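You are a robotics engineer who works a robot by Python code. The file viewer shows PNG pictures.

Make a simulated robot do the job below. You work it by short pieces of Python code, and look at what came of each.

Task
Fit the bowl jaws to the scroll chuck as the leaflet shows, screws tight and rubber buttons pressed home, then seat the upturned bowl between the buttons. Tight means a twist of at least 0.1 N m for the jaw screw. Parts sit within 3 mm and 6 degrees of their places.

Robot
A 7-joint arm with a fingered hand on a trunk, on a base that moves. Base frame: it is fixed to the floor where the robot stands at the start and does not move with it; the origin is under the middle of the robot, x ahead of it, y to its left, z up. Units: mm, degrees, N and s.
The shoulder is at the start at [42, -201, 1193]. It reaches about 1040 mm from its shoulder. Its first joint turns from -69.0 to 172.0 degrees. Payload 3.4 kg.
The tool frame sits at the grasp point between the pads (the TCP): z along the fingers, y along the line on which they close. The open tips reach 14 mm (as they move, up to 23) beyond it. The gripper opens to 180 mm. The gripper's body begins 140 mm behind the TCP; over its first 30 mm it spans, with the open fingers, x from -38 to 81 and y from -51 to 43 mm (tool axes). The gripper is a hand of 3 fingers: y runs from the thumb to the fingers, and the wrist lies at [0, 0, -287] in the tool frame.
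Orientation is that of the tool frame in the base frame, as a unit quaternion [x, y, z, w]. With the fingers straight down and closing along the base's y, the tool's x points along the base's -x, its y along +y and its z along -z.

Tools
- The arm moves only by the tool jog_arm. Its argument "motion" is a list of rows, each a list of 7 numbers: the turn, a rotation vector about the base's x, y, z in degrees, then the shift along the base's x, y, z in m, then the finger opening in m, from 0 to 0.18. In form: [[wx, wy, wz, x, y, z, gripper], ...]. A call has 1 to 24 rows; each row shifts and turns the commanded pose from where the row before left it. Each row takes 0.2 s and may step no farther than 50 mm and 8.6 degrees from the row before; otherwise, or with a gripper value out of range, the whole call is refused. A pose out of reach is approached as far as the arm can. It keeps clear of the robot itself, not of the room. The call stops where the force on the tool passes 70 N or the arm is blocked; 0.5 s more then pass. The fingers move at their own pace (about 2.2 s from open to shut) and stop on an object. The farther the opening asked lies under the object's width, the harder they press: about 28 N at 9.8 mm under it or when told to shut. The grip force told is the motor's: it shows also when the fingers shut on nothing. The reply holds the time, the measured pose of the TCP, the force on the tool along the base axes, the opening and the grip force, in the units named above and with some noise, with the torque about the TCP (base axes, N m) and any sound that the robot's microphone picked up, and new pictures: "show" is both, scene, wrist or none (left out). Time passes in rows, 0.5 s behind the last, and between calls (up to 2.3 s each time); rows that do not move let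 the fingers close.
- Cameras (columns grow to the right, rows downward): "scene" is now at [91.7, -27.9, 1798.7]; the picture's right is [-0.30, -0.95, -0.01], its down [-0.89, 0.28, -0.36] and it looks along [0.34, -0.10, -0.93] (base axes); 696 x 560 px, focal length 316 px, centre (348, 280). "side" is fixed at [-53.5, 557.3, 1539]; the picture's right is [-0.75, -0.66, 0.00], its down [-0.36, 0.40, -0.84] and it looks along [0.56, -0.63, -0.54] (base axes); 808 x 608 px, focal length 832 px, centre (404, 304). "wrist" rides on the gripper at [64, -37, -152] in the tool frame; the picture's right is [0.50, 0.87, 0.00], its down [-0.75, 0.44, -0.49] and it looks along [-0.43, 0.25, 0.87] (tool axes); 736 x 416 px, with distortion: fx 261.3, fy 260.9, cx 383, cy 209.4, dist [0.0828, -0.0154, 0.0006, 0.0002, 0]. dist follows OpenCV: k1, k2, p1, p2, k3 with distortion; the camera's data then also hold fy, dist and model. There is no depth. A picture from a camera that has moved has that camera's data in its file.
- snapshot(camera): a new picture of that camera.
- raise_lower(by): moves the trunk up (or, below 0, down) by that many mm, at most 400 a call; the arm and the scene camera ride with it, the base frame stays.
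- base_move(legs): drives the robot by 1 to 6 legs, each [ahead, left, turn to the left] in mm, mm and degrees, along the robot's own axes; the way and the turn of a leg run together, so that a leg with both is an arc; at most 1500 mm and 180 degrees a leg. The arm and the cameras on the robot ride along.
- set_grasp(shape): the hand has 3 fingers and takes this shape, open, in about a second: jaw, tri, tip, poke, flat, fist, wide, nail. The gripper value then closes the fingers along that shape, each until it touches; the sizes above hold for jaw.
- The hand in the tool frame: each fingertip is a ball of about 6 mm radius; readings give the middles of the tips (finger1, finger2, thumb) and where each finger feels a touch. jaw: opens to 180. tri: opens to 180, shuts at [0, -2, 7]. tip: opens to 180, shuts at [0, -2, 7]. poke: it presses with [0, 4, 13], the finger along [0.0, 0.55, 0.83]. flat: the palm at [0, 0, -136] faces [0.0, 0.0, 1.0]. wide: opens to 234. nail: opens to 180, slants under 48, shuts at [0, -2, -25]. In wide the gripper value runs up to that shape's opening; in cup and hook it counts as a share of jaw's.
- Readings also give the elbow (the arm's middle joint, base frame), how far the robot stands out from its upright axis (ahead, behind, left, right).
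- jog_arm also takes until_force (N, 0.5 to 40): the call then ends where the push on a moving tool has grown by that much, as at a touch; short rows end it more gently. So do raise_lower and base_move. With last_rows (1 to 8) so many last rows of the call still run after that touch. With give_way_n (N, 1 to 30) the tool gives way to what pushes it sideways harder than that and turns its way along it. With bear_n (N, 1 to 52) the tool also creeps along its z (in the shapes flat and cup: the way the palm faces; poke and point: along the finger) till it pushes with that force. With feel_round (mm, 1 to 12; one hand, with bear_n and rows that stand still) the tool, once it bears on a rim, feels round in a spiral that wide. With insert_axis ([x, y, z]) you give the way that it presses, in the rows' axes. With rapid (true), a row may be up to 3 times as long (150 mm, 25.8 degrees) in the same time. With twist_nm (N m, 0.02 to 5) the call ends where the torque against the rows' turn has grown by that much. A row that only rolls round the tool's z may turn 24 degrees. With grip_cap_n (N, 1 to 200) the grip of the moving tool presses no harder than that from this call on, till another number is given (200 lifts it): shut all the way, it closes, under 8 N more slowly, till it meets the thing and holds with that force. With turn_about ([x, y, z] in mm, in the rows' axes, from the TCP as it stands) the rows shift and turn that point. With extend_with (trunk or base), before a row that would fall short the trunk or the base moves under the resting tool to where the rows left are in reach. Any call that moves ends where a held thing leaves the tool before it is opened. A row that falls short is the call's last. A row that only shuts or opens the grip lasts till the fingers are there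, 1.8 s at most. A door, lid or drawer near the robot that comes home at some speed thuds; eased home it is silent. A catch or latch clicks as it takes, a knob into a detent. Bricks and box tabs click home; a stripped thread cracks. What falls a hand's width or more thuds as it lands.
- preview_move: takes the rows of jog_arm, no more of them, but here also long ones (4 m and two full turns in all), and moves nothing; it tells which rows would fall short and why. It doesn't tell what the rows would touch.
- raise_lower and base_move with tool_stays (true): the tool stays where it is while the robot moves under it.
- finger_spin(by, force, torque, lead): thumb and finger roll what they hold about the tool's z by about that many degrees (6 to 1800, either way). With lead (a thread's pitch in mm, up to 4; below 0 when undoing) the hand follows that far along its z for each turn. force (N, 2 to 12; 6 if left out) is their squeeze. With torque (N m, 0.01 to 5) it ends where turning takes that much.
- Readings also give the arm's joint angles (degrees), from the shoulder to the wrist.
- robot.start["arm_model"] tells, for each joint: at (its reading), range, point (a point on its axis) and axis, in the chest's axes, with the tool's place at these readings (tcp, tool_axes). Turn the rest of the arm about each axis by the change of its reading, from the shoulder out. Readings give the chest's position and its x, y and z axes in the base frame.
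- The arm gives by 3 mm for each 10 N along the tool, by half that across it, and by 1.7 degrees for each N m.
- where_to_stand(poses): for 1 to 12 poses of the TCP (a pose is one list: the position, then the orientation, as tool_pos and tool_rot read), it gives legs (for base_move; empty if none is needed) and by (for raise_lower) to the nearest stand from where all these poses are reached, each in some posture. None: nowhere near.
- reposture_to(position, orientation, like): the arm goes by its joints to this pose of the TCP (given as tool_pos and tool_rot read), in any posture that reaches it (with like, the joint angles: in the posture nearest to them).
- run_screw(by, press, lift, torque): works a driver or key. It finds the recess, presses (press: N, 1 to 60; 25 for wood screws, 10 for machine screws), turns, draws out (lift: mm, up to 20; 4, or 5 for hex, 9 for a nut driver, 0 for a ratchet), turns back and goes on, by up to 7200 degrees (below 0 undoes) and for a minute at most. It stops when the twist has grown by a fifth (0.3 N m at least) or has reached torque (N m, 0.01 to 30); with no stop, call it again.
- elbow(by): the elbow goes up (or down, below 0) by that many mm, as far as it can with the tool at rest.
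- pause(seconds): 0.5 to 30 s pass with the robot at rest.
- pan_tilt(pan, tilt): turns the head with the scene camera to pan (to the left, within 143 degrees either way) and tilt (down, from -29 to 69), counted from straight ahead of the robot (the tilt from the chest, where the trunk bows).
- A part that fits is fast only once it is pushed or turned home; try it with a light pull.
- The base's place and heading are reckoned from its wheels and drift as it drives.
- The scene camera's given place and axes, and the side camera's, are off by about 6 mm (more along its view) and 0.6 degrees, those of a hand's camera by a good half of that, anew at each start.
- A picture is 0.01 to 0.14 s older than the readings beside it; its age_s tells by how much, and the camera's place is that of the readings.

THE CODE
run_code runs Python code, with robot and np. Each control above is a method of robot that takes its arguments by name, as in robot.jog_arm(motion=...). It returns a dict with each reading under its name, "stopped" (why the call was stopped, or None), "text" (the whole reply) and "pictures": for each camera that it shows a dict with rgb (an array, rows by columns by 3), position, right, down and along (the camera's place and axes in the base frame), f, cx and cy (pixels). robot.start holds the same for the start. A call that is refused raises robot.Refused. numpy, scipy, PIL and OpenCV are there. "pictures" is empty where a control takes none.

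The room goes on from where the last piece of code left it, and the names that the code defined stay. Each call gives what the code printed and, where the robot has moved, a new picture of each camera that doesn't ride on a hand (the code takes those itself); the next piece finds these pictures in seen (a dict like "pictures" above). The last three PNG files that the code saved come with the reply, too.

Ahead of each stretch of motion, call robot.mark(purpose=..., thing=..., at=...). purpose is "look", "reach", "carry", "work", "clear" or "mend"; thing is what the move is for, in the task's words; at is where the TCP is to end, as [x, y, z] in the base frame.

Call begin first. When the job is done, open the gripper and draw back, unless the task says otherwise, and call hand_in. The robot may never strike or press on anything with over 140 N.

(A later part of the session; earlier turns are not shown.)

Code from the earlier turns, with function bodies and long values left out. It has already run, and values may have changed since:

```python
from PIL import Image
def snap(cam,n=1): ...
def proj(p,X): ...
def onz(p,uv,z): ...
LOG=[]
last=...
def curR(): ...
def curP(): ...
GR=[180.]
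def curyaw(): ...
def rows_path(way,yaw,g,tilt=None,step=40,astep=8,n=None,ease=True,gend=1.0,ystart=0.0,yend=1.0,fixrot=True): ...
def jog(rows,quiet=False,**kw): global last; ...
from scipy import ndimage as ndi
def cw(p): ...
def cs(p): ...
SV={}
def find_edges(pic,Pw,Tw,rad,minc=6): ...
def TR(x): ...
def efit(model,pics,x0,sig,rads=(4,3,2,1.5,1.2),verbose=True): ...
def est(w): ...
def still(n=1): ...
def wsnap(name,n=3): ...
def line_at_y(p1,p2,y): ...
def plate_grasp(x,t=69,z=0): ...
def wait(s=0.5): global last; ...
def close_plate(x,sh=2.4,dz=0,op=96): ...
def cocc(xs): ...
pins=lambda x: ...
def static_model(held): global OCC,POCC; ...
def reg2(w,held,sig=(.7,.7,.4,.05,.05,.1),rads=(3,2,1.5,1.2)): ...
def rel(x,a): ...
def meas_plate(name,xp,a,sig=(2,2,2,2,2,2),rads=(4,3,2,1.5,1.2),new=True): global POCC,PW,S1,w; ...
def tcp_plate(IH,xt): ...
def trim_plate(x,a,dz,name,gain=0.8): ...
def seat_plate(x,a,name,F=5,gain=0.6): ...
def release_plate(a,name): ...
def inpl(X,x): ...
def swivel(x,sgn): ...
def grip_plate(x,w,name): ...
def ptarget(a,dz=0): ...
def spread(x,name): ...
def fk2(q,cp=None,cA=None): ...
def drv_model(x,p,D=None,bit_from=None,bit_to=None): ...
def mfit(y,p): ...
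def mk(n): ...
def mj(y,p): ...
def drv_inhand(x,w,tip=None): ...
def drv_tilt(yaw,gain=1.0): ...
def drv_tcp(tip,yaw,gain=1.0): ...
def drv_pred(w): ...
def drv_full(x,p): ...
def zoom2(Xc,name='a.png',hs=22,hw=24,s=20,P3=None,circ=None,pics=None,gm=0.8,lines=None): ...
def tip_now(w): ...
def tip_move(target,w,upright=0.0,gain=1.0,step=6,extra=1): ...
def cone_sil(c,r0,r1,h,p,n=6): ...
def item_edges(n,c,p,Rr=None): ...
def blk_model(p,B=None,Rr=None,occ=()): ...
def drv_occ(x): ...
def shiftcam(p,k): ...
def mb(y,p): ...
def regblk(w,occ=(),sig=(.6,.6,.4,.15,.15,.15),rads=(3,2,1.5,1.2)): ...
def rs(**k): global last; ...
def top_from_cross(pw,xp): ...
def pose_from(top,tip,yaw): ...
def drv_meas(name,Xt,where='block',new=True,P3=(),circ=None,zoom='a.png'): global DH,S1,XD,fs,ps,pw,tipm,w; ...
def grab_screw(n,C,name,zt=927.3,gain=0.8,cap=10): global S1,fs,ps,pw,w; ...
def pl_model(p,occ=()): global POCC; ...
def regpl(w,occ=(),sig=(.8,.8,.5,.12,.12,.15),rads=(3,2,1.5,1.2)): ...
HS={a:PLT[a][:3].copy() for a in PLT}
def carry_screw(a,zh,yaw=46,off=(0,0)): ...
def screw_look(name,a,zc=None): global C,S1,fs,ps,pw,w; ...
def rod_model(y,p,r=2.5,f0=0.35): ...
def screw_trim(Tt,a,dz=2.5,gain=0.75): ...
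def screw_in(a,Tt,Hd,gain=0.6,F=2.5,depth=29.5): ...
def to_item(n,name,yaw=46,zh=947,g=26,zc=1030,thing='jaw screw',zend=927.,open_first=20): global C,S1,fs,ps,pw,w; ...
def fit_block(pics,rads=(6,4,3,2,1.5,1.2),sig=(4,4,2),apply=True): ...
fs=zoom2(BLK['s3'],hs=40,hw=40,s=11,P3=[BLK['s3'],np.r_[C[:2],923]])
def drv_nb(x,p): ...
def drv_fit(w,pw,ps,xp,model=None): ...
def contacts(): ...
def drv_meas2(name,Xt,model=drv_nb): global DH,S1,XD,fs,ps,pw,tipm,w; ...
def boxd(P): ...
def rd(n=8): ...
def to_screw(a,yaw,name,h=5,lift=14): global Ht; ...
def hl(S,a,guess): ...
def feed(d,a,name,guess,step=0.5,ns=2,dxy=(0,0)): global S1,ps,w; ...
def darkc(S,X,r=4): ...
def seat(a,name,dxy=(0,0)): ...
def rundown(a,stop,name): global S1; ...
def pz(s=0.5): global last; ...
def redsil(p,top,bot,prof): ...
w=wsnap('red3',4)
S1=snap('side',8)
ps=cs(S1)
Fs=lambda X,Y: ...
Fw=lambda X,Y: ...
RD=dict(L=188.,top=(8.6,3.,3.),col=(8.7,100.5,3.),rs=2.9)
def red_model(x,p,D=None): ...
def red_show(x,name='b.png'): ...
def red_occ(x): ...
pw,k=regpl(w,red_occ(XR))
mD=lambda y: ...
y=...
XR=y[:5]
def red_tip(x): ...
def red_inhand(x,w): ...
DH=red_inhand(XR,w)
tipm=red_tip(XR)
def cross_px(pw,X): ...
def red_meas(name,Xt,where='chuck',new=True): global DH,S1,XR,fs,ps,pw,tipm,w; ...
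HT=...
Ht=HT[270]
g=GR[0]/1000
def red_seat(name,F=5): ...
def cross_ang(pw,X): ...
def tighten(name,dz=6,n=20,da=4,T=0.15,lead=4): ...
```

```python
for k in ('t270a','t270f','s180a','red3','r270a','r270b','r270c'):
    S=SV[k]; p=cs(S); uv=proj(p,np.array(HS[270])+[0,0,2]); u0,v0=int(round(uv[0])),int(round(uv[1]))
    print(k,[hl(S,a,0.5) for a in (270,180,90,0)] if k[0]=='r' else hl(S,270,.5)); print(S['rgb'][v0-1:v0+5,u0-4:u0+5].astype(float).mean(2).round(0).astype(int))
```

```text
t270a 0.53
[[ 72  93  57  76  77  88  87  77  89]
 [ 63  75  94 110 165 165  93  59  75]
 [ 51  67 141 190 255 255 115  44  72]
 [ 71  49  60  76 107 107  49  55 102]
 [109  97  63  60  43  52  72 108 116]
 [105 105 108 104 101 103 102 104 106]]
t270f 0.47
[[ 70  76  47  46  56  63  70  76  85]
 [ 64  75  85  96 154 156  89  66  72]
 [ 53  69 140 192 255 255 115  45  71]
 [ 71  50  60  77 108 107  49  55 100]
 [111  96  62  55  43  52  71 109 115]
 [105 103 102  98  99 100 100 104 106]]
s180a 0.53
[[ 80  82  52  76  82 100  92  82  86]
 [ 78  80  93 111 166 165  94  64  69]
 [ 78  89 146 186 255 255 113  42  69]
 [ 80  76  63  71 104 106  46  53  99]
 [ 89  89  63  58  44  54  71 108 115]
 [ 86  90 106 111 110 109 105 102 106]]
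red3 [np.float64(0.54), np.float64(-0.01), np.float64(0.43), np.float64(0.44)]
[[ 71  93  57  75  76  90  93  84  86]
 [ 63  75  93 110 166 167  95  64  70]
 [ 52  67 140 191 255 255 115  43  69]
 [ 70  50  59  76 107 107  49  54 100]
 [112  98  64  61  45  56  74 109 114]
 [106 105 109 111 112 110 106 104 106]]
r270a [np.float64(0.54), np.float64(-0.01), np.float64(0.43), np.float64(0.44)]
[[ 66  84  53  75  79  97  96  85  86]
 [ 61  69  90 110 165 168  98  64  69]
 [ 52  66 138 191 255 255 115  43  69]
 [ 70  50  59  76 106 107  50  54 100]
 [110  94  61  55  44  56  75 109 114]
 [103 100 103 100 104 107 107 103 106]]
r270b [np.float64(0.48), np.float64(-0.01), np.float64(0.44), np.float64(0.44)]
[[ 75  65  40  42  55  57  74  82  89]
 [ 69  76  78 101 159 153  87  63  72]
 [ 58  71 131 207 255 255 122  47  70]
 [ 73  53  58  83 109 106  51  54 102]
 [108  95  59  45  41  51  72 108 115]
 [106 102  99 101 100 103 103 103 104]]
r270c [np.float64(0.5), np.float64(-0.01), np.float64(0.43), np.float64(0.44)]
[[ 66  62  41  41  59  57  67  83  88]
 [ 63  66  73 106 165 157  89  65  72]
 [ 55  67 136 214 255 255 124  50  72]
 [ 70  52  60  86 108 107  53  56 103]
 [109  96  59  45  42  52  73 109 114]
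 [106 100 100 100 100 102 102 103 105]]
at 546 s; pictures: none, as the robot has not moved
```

```python
def lagmeas():
    global w
    w=wsnap('tmp',2); p=cw(w); t0=est(w)+curR().apply(DH['top']); a=cross_ang(p,t0)
    S=snap('side',2); q=cs(S); uv=proj(q,np.r_[Ht[:2],tipm[2]+RD['L']-101]); u0=int(uv[0]); v0=int(uv[1])
    A=S['rgb'][v0-6:v0+14,u0-5:u0+6].astype(float); redn=np.clip((A[...,0]-A[...,1]-25)/60,0,1)
    return round((a-curyaw()+45)%90-45,1), round(v0-6+redn.sum()/11,2)
print('start',lagmeas(),last['contact_force'],last['wrist_torque'])
for i in range(6):
    ta=[float(v) for v in (np.r_[Ht[:2],tipm[2]]-est(w))]
    jog([[0,0,-4,0,0,0,g]]*2,turn_about=ta,quiet=True)
    lm=lagmeas(); print(round(curyaw(),1),'F',last['contact_force'],'T',last['wrist_torque'],'lag,collar',lm,last['tool_pos'][2],last['fingertips'])
    if last['wrist_torque'][2]>0.15: break
```

```text
start (np.float64(6.6), np.float64(244.1)) [-0.4, 0.0, 10.1] [0.01, -0.01, -0.01]
23.8 F [0.3, 0.3, 11.5] T [-0.01, -0.03, 0.01] lag,collar (np.float64(5.8), np.float64(243.94)) 1151.7 [[16.5, 8.0, 6.2], [-15.7, 5.8, 5.7], [-0.3, -18.8, 5.9]]
16.0 F [-0.6, -0.9, 10.3] T [-0.07, -0.02, -0.02] lag,collar (np.float64(5.6), np.float64(243.89)) 1151.5 [[16.5, 8.0, 6.2], [-15.7, 5.8, 5.7], [-0.3, -18.8, 5.9]]
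8.3 F [-0.3, -0.1, 10.3] T [-0.04, 0.01, 0.05] lag,collar (np.float64(5.7), np.float64(243.9)) 1151.7 [[16.5, 8.0, 6.2], [-15.3, 5.3, 8.1], [-0.3, -18.8, 5.9]]
-0.1 F [0.8, -1.1, 11.4] T [-0.06, 0.05, 0.0] lag,collar (np.float64(6.2), np.float64(243.61)) 1152.4 [[16.4, 7.2, 5.8], [-13.7, 5.7, 6.5], [-0.3, -18.8, 5.9]]
-8.3 F [-0.1, -0.9, 10.7] T [-0.01, 0.04, 0.0] lag,collar (np.float64(5.9), np.float64(243.58)) 1152.0 [[16.4, 7.2, 5.8], [-13.7, 5.7, 6.5], [-0.3, -18.8, 5.9]]
-15.7 F [-0.7, 0.7, 10.7] T [-0.07, 0.02, -0.01] lag,collar (np.float64(5.8), np.float64(243.71)) 1152.0 [[16.4, 7.2, 5.8], [-13.7, 5.7, 6.5], [-0.3, -18.0, 6.8]]
at 551 s; pictures: scene, side
```

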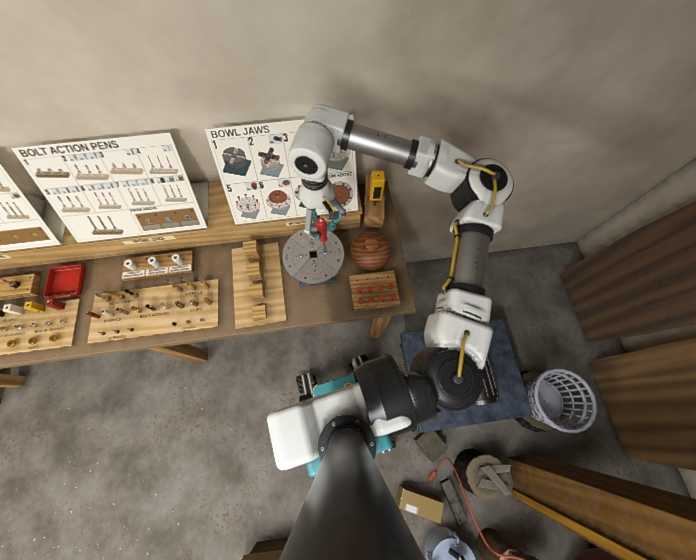

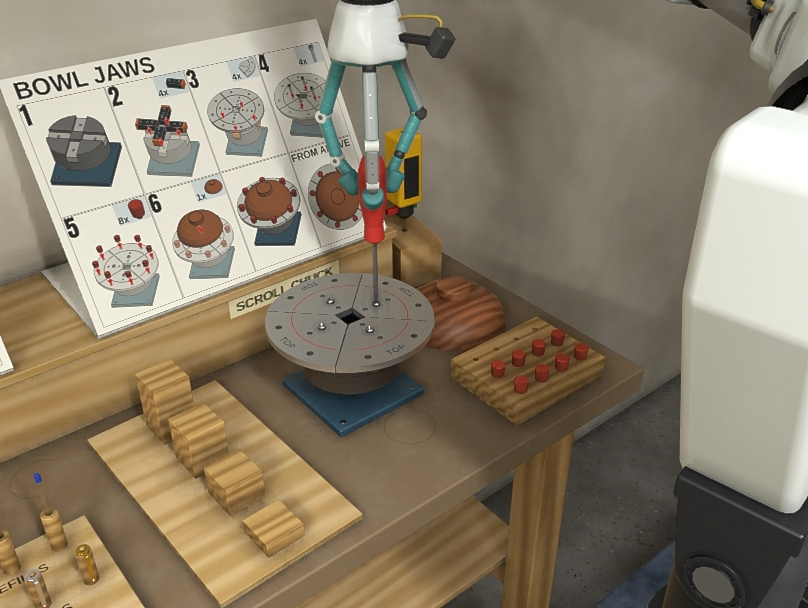

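```python
robot.mark(purpose='work',thing='draw the driver out of the first jaw screw to turn back',at=[float(v) for v in curP()+[0,0,12]])
jog([[0,0,0,0,0,0.004,g]]*3+[[0,0,4,0,0,0.003,g]]+[[0,0,8,0,0,0.001,g]]+[[0,0,21,0,0,0,g]]*6+still(1))
red_meas('r270d',Ht)
ims=[]
for k in ('t270a','red3','r270a','r270d'):
    S=SV[k]; p=cs(S); uv=proj(p,np.array(HS[270])+[0,0,2]); u0,v0=int(round(uv[0])),int(round(uv[1]))
    print(k); print(S['rgb'][v0-4:v0+3,u0-4:u0+5].astype(float).mean(2).round(0).astype(int))
    ims.append(Image.fromarray(S['rgb'][v0-8:v0+8,u0-8:u0+8]).resize((400,400),Image.BICUBIC))
im=Image.new('RGB',(1600,400))
for i,m in enumerate(ims): im.paste(m,(400*i,0))
im.save('b.png')
```

```text
tool_pos: [537.8, -59.4, 1162.9] | contact_force: [0.4, -0.1, -1.8] | wrist_torque: [0.0, -0.06, 0.01] | opening: 27.1 | finger_force: 11.8 | fingertips: [[16.6, 7.6, 6.1], [-14.8, 6.9, 6.2], [-0.3, -18.0, 6.8]] | joint angles: [97.8, 36.6, -81.8, 94.7, -82.9, 102.2, 27.5] | rpy [  0.17  -0.3  121.85]
   >> touch: [[13.7, 6.0, 6.2], [-12.0, 4.3, 5.7], [0.3, -15.0, 5.3]] / joints allow a turn about the tool's z of: [140.0, -200.0]
red [ 540.23  -60.44 1194.75    0.12    1.  ] score 94 in hand [  0.89   0.61 158.53] [  1.97  -1.44 -31.76] 
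tip [ 536.92  -60.05 1004.47] tip-target [ 2.72 -0.55  7.27]
t270a
[[122 123 112 107 102 107 113 122 120]
 [115 110  97 113  89  99 100 113 115]
 [ 96  92  67 138  74  92  78  88 101]
 [ 72  93  57  76  77  88  87  77  89]
 [ 63  75  94 110 165 165  93  59  75]
 [ 51  67 141 190 255 255 115  44  72]
 [ 71  49  60  76 107 107  49  55 102]]
red3
[[123 123 110 109 104 107 114 122 119]
 [118 113  99 113  89  98 103 115 113]
 [ 97  92  67 138  75  91  83  98 100]
 [ 71  93  57  75  76  90  93  84  86]
 [ 63  75  93 110 166 167  95  64  70]
 [ 52  67 140 191 255 255 115  43  69]
 [ 70  50  59  76 107 107  49  54 100]]
r270a
[[ 99 100 107 105 100 104 108 111 119]
 [ 97  99  96 111  90 100 101 112 113]
 [ 87  86  66 137  76 103  86  98  99]
 [ 66  84  53  75  79  97  96  85  86]
 [ 61  69  90 110 165 168  98  64  69]
 [ 52  66 138 191 255 255 115  43  69]
 [ 70  50  59  76 106 107  50  54 100]]
r270d
[[112 111 104 104 110 112 115 121 119]
 [112 101  94 111  93 113 109 116 114]
 [ 93  87  66 135  80 110  85  97  99]
 [ 74  97  64  75  96  98  92  84  89]
 [ 63  70  88 117 203 171  96  64  71]
 [ 52  66 141 194 255 255 114  43  70]
 [ 67  49  60  77 106 106  49  55 103]]
at 553 s; pictures: scene, side, a.png, b.png
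```

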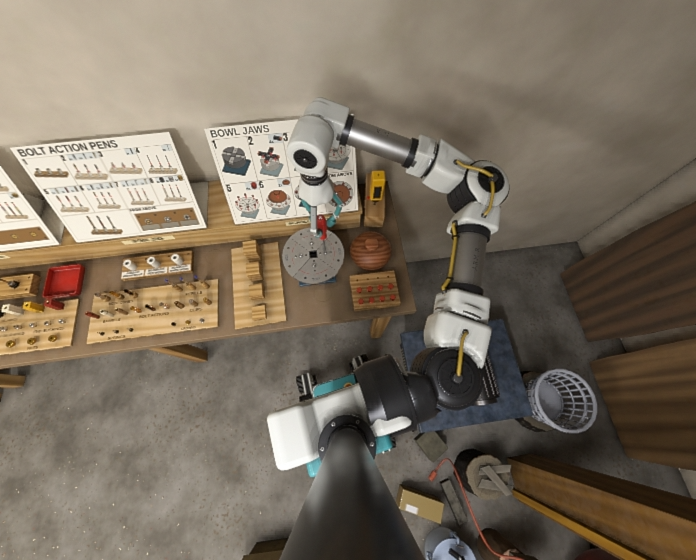

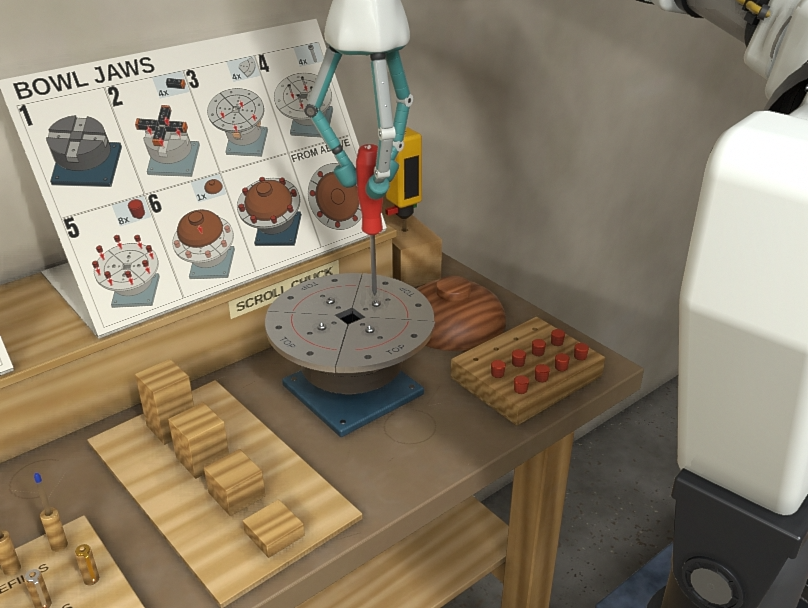

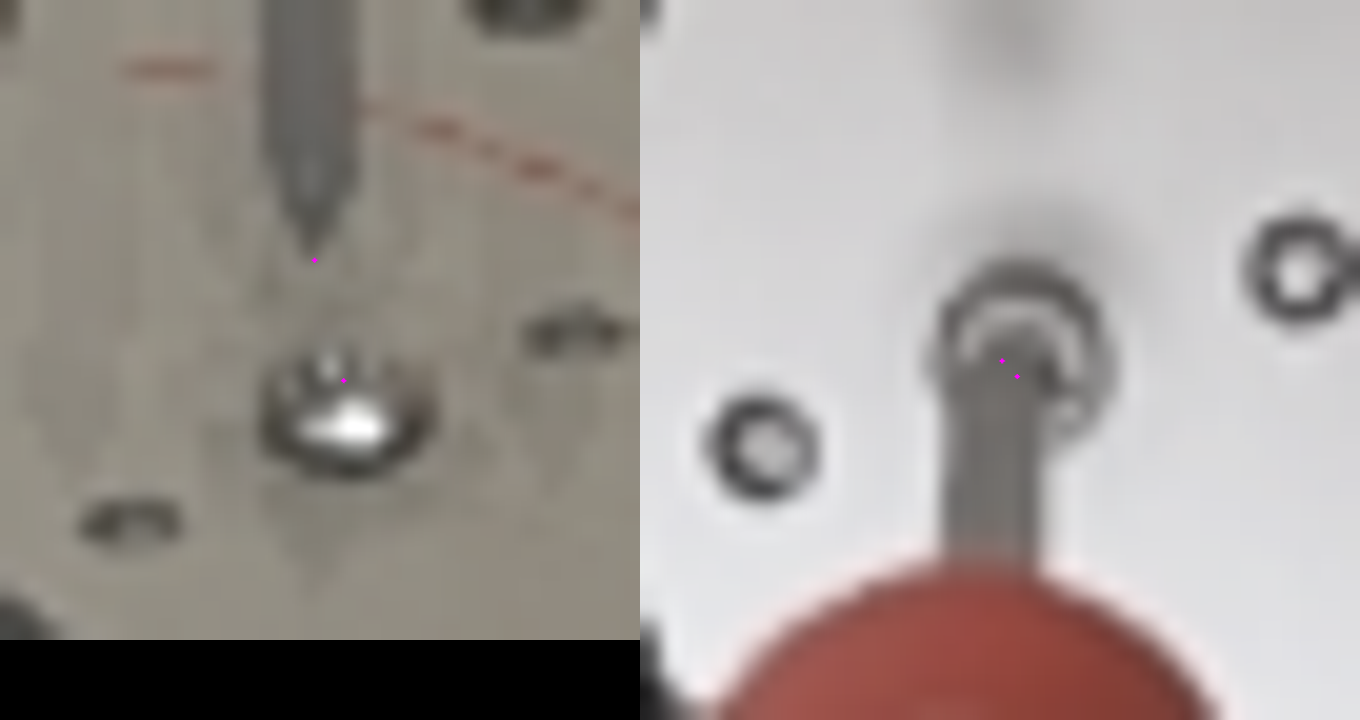

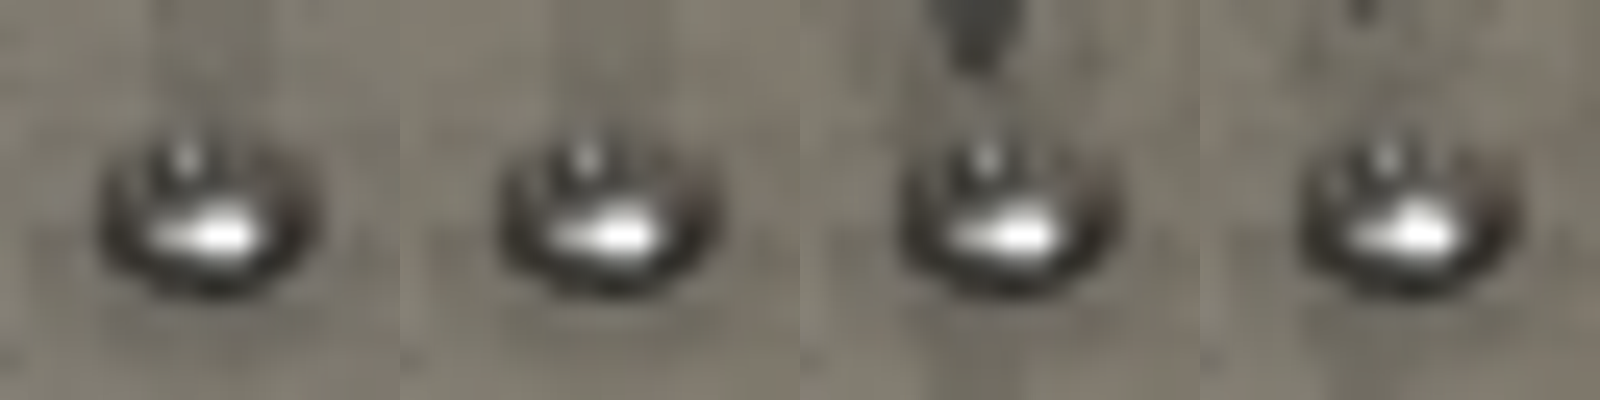

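```python
def red_to(a,yaw,name,h=4.5,lift=0):
    global Ht
    Ht=HT[a]; Tg,Tl=drv_tcp(Ht+[0,0,h],yaw)
    robot.mark(purpose='carry',thing='hand driver to the next jaw screw',at=[float(v) for v in Tg])
    P0=curP().copy(); zt=Tg[2]+5; d=np.r_[(Tg-P0)[:2],0]
    way=([P0+[0,0,lift]] if lift else [])+[np.r_[P0[:2],zt]+d*0.12,np.r_[Tg[:2],zt]-d*0.12,Tg]
    jog(rows_path(way,yaw,GR[0],tilt=Tl,step=10,astep=8.3,ystart=0.1 if lift else 0)+still(1),quiet=True)
    red_meas(name,Ht)
red_to(180,165,'r180a')
if np.linalg.norm((tipm-Ht)[:2])<3: red_seat('r180b')
```

```text
red [ 500.19  -13.78 1191.94    0.74   -1.43] score 88 in hand [  3.75  -1.08 157.44] [  0.64   0.11 -32.83] 
tip [ 504.94  -11.34 1001.71] tip-target [3.04 2.66 4.31]
at 555 s; pictures: scene, side, a.png
```

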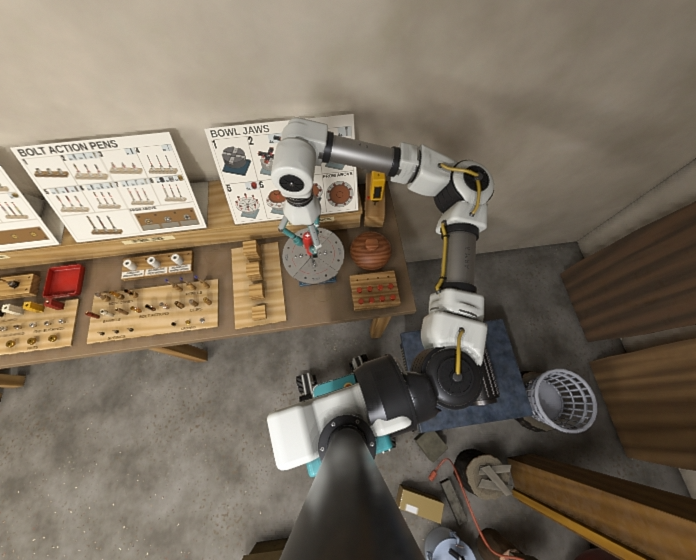

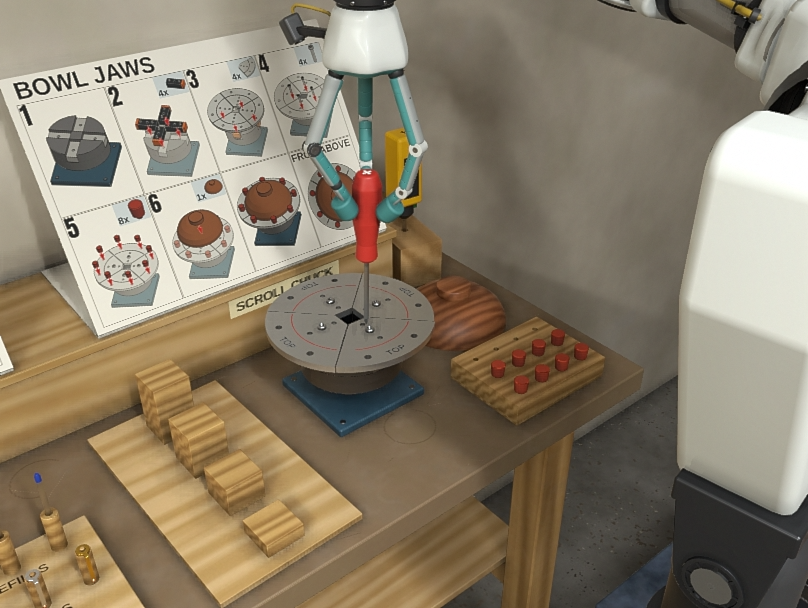

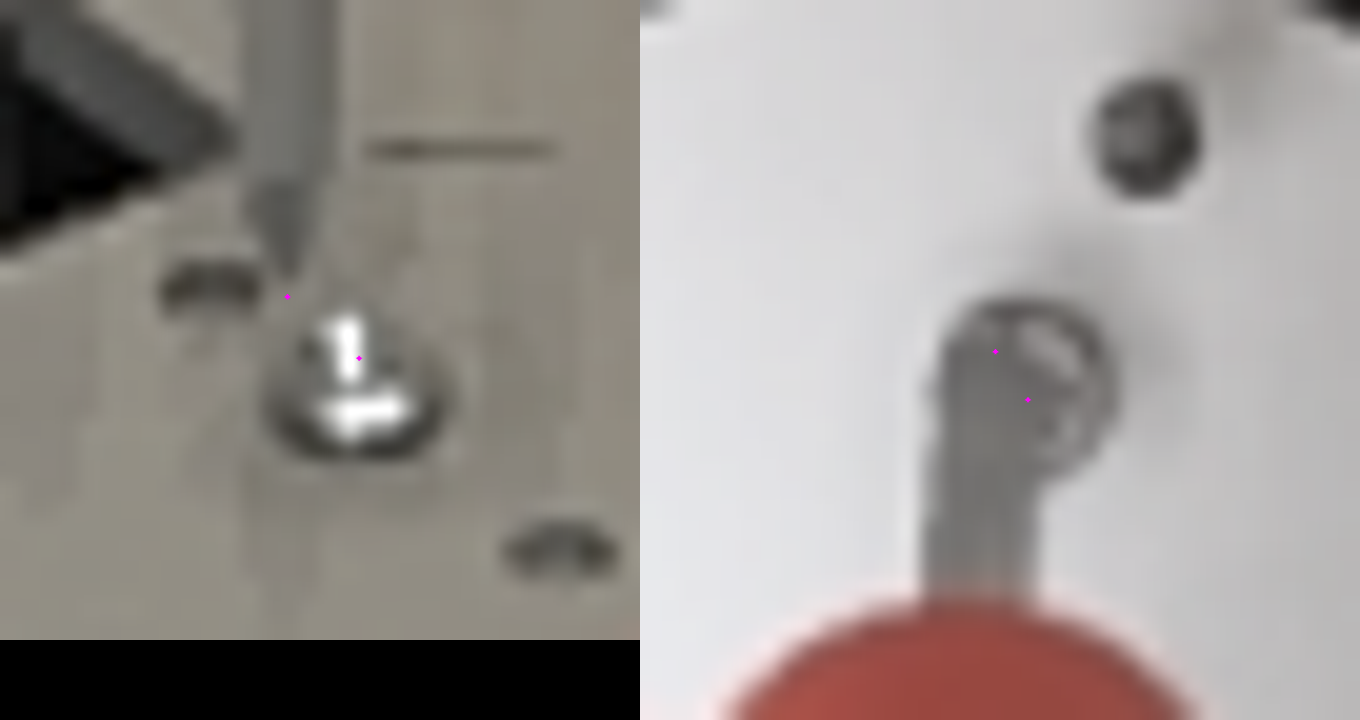

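```python
robot.mark(purpose='reach',thing='recess of the near jaw screw',at=[float(v) for v in curP()+(Ht+[0,0,-3]-tipm)])
jog(tip_move(Ht+[0,0,3],w,upright=0.8,gain=0.9,step=2,extra=1),quiet=True)
red_meas('r180b',Ht)
if np.linalg.norm((tipm-Ht)[:2])<2.2: red_seat('r180c')
```

```text
red [ 499.42  -15.12 1191.25    0.69   -0.96] score 92 in hand [  5.39  -2.06 158.99] [  1.2   -0.32 -31.26] 
tip [ 502.61  -12.83 1000.99] tip-target [0.71 1.17 3.59]
stopped in row 12: the force on the tool changed by as much as was asked; the commanded pose now lies on the row's line, as far along as the tool got [0.7, 0.2, 1.4] [498.6, -15.9, 1153.0]
red [ 499.89  -16.52 1185.33    0.9    -0.61] score 87 in hand [  3.61  -1.94 158.15] [  1.11   0.11 -32.12] 
tip [501.91 -13.53 995.06] tip-target [ 0.01  0.47 -2.34]
at 559 s; pictures: scene, side, a.png
```

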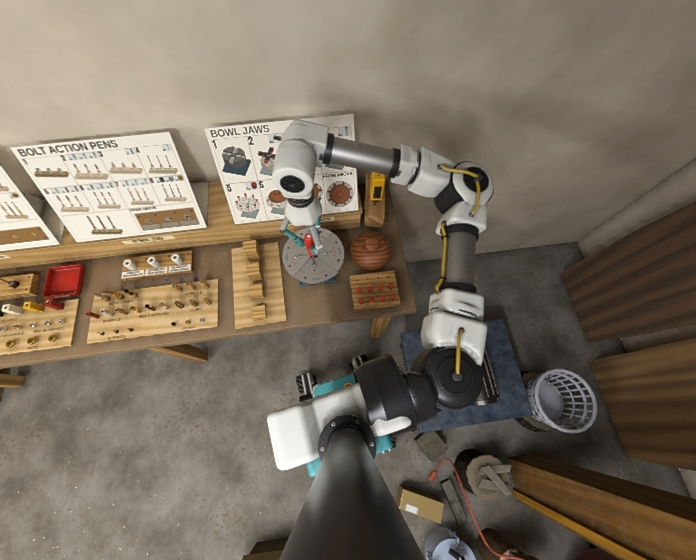

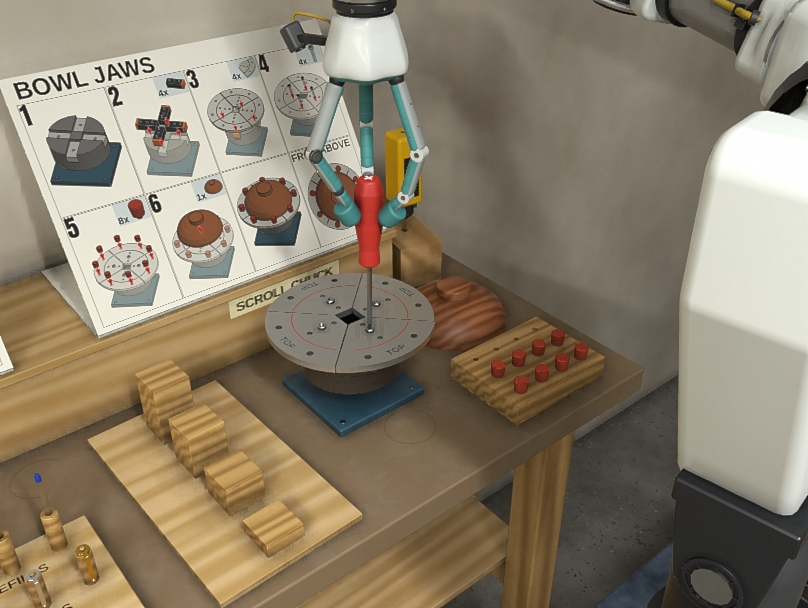

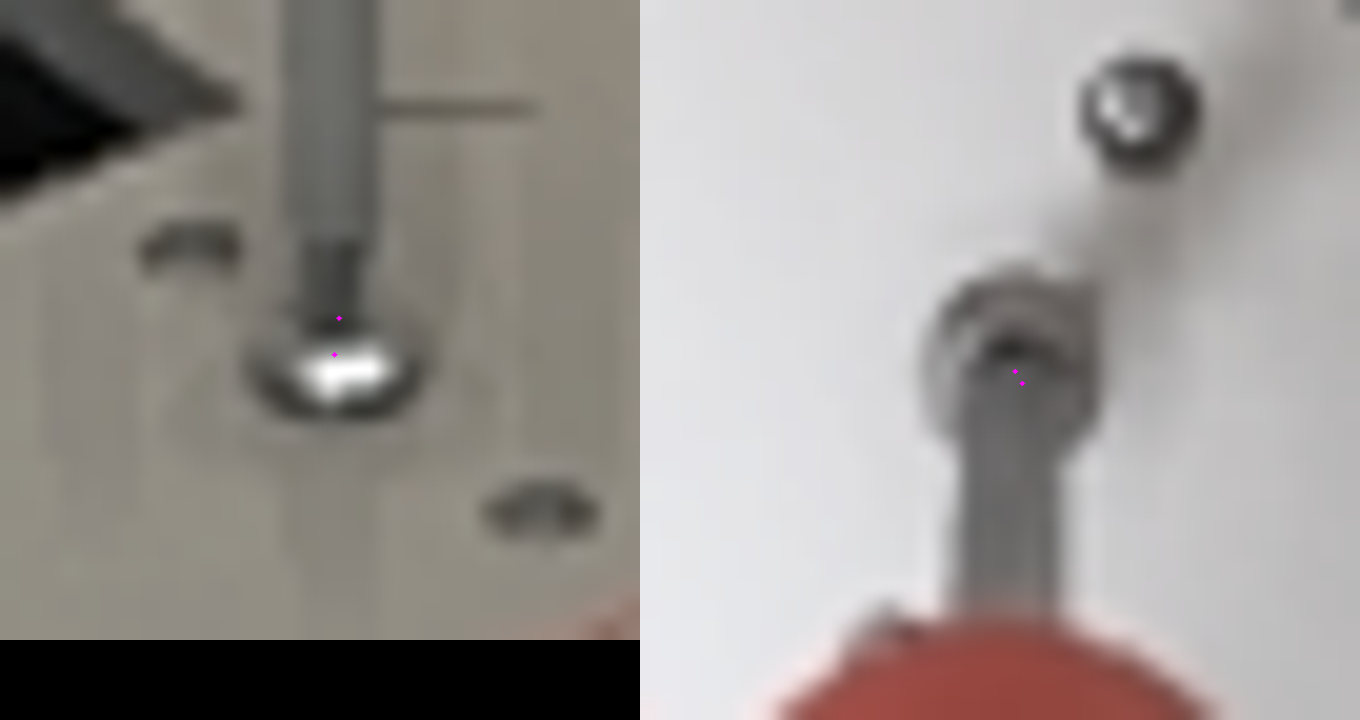

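```python
robot.mark(purpose='work',thing='tighten the near jaw screw',at=[float(v) for v in curP()])
print('before',lagmeas(),hl(S1,180,0.3))
ta=[float(v) for v in (np.r_[Ht[:2],tipm[2]]-est(w))]
rows=[[0,0,-2,0.0003,0.0005,-0.0016,g]]*4+[[0,0,-4.5,0,0,0,g]]*20
jog(rows,twist_nm=0.05,turn_about=ta)
red_meas('r180d',Ht); print('after',lagmeas(),hl(S1,180,0.3))
```

```text
before (np.float64(6.0), np.float64(268.1)) -0.06
tool_pos: [501.0, -8.1, 1151.7] | contact_force: [-0.3, -0.8, 11.7] | wrist_torque: [-0.06, -0.03, 0.04] | opening: 27.8 | finger_force: 11.5 | fingertips: [[15.2, 8.7, 5.8], [-15.1, 6.5, 7.0], [-0.3, -16.9, 6.0]] | joint angles: [98.5, 32.2, -83.6, 99.6, -81.6, 98.9, 91.2] | rpy [-0.06 -0.51 67.25]
   >> touch: [[12.1, 7.0, 5.9], [-12.5, 4.5, 6.7], [-0.1, -14.2, 6.0]] / joints allow a turn about the tool's z of: [80.0, -260.0]
red [ 501.98   -8.09 1185.04   -1.72    0.03] score 90 in hand [  6.48  -2.6  156.95] [ -0.53  -0.7  -33.21] 
tip [501.86 -13.82 994.83] tip-target [-0.04  0.18 -2.57]
after (np.float64(5.4), np.float64(269.43)) -0.35
at 564 s; pictures: scene, side, a.png
```

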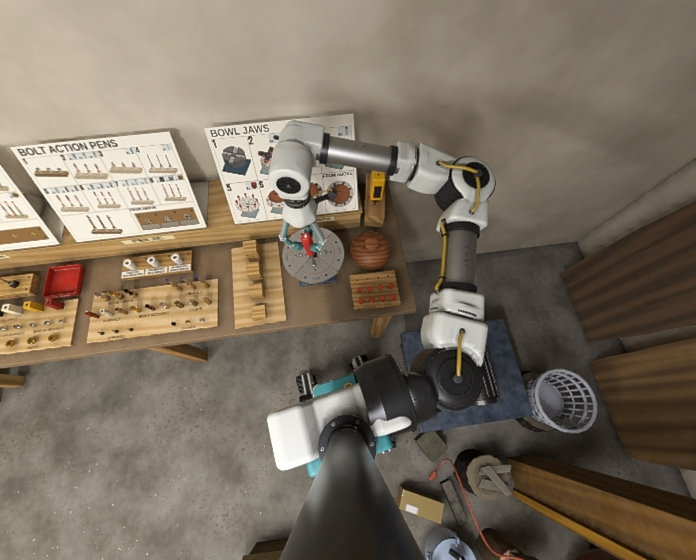

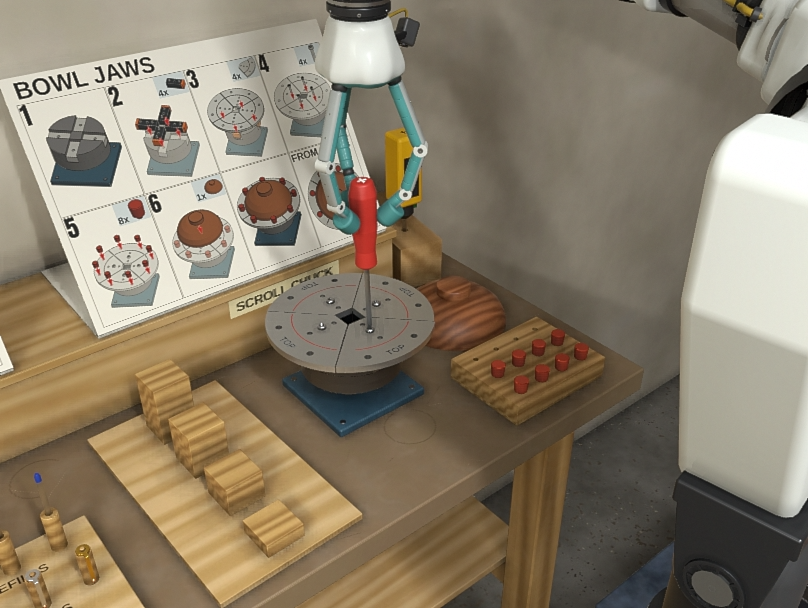

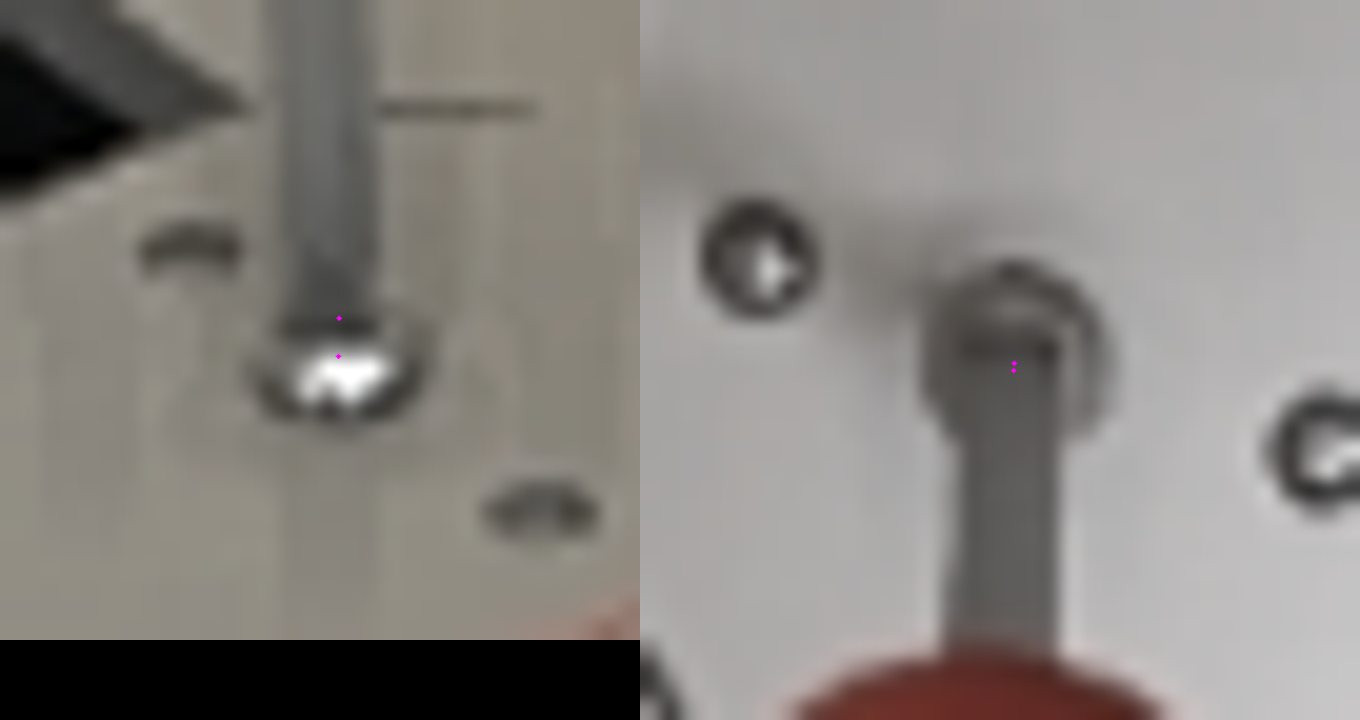

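```python
def centre_shift():
    gp=XR[:3]+(tipm-XR[:3])*((XR[2]-est(w)[2]+6)/RD['L']); return np.r_[(Ht-gp)[:2],0]
d=centre_shift(); print(d)
rows=[[0,0,-4,d[0]/4000,d[1]/4000,0,g]]*4+[[0,0,-4.5,0,0,0,g]]*15
jog(rows,twist_nm=0.05)
red_meas('r180e',Ht); print('after',lagmeas(),hl(S1,180,0))
```

```text
[-0.06 -4.73  0.  ]
tool_pos: [502.0, -12.9, 1152.0] | contact_force: [0.4, 0.1, 12.4] | wrist_torque: [-0.07, -0.02, 0.0] | opening: 27.6 | finger_force: 12.1 | fingertips: [[15.3, 8.1, 6.6], [-15.1, 6.5, 7.0], [-0.3, -16.9, 6.0]] | joint angles: [109.1, 32.8, -97.9, 100.3, -74.8, 89.5, 172.9] | rpy [  0.16  -0.32 -16.55]
   >> touch: [[11.9, 7.2, 6.2], [-12.0, 5.1, 6.0], [0.9, -14.5, 6.0]] / joints allow a turn about the tool's z of: [0.0, -340.0]
red [ 502.02  -13.43 1184.96   -0.02    0.22] score 90 in hand [  1.85  -1.32 157.39] [  0.08  -0.52 -32.9 ] 
tip [501.29 -13.48 994.66] tip-target [-0.61  0.52 -2.74]
after (np.float64(5.1), np.float64(268.94)) -0.35
at 569 s; pictures: scene, side, a.png
```

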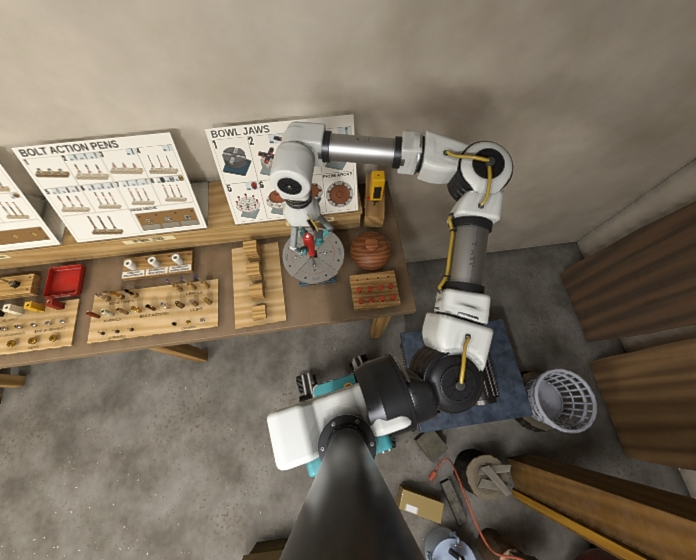

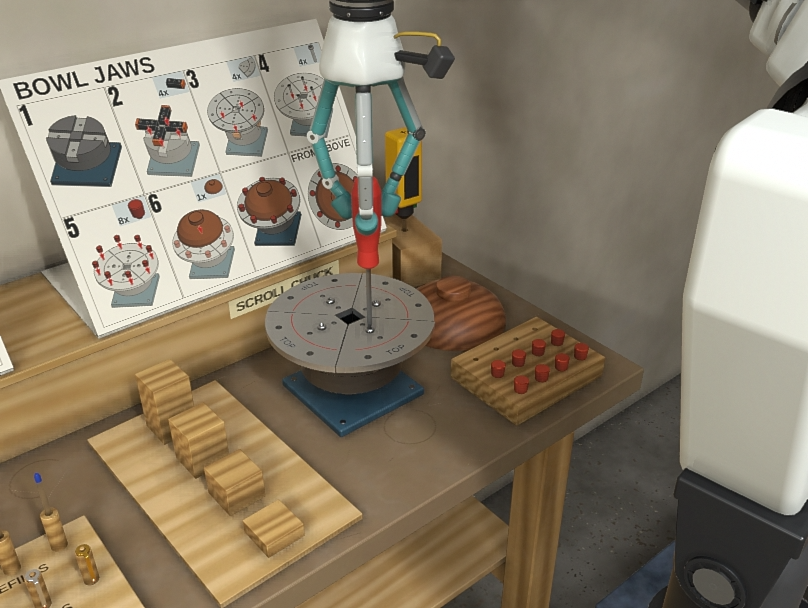

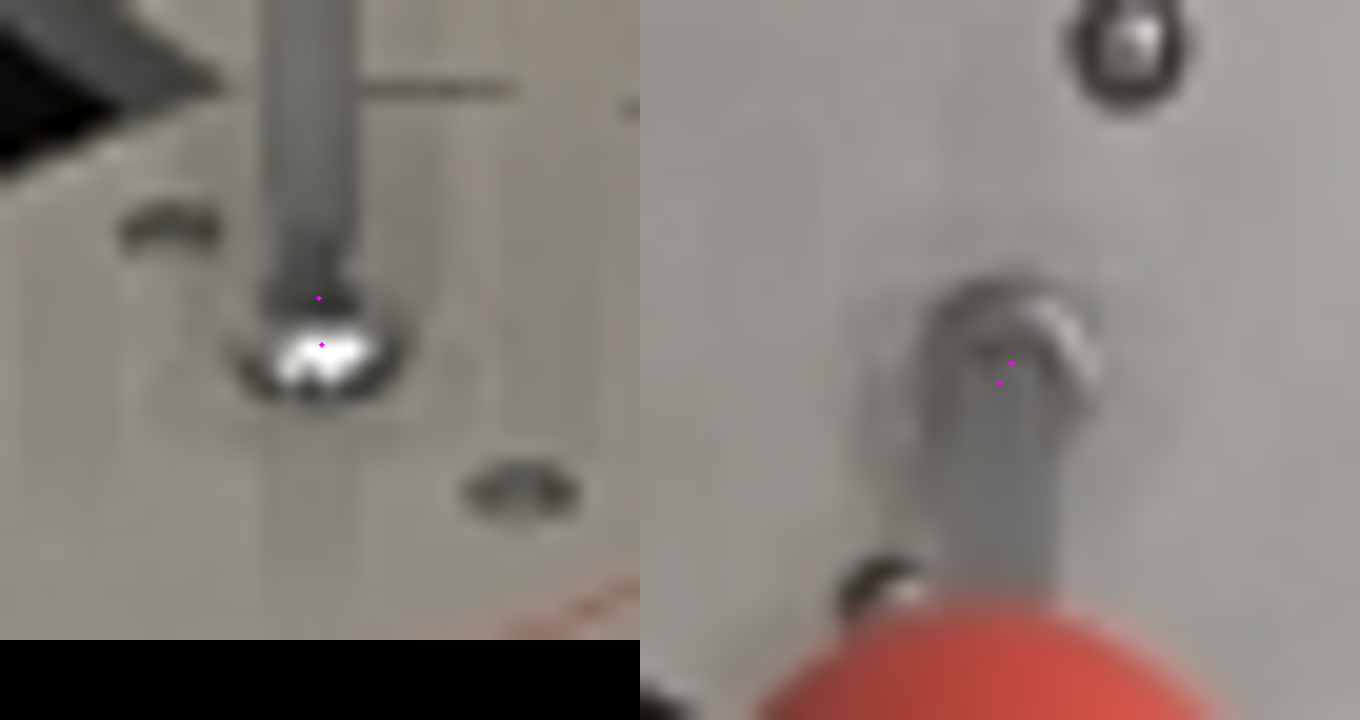

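```python
ks_=set()
for l in LOG: ks_|=set(l.keys())
print(ks_)
robot.mark(purpose='work',thing='draw the driver out of the near jaw screw to turn back',at=[float(v) for v in curP()+[0,0,12]])
jog([[0,0,0,0,0,0.004,g]]*3+[[0,0,4,0,0,0.003,g]]+[[0,0,8,0,0,0.001,g]]+[[0,0,21,0,0,0,g]]*8+still(1),quiet=True)
red_meas('r180f',Ht)
def heads(keys,a,name='b.png',zz=2):
    im=Image.new('RGB',(320*len(keys),320))
    for i,k in enumerate(keys):
        S=SV[k]; p=cs(S); uv=proj(p,np.array(HS[a])+[0,0,zz]); u0,v0=int(round(uv[0])),int(round(uv[1]))
        im.paste(Image.fromarray(S['rgb'][v0-8:v0+8,u0-8:u0+8]).resize((320,320),Image.NEAREST),(320*i,0))
    im.save(name)
heads(('red3','r180a','r180c','r180d','r180e','r180f'),180)
```

```text
{'tool_pos', 'contact_force', 'stopped in row 12', 'stopped in row 10', 'touch', "joints allow a turn about the tool's z of", 'stopped in row 4', 'stopped in row 20', 'stopped', 'mean force', 'robot x, y, heading', 'chest axes', 'turned', 'shape', 'trunk travel left (down, up)', 'stopped in row 21', 'stopped in row 13', 'stopped in row 11', 'fingertips', 'joint angles', 'opening', 'stopped in row 7', 'elbow', 'tool_rot', 'head pan, tilt', 'text', 'chest position', 'stands out', 'stopped in row 9', 'finger_force', 'stopped in row 8', 'wrist_torque', 'stopped in row 19', 'clock'}
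red [ 503.1   -14.01 1193.9    -0.07   -0.67] score 94 in hand [  3.64   0.37 158.56] [  0.62   0.49 -31.72] 
tip [ 505.33  -14.25 1003.61] tip-target [ 3.43 -0.25  6.21]
at 572 s; pictures: scene, side, a.png, b.png
```

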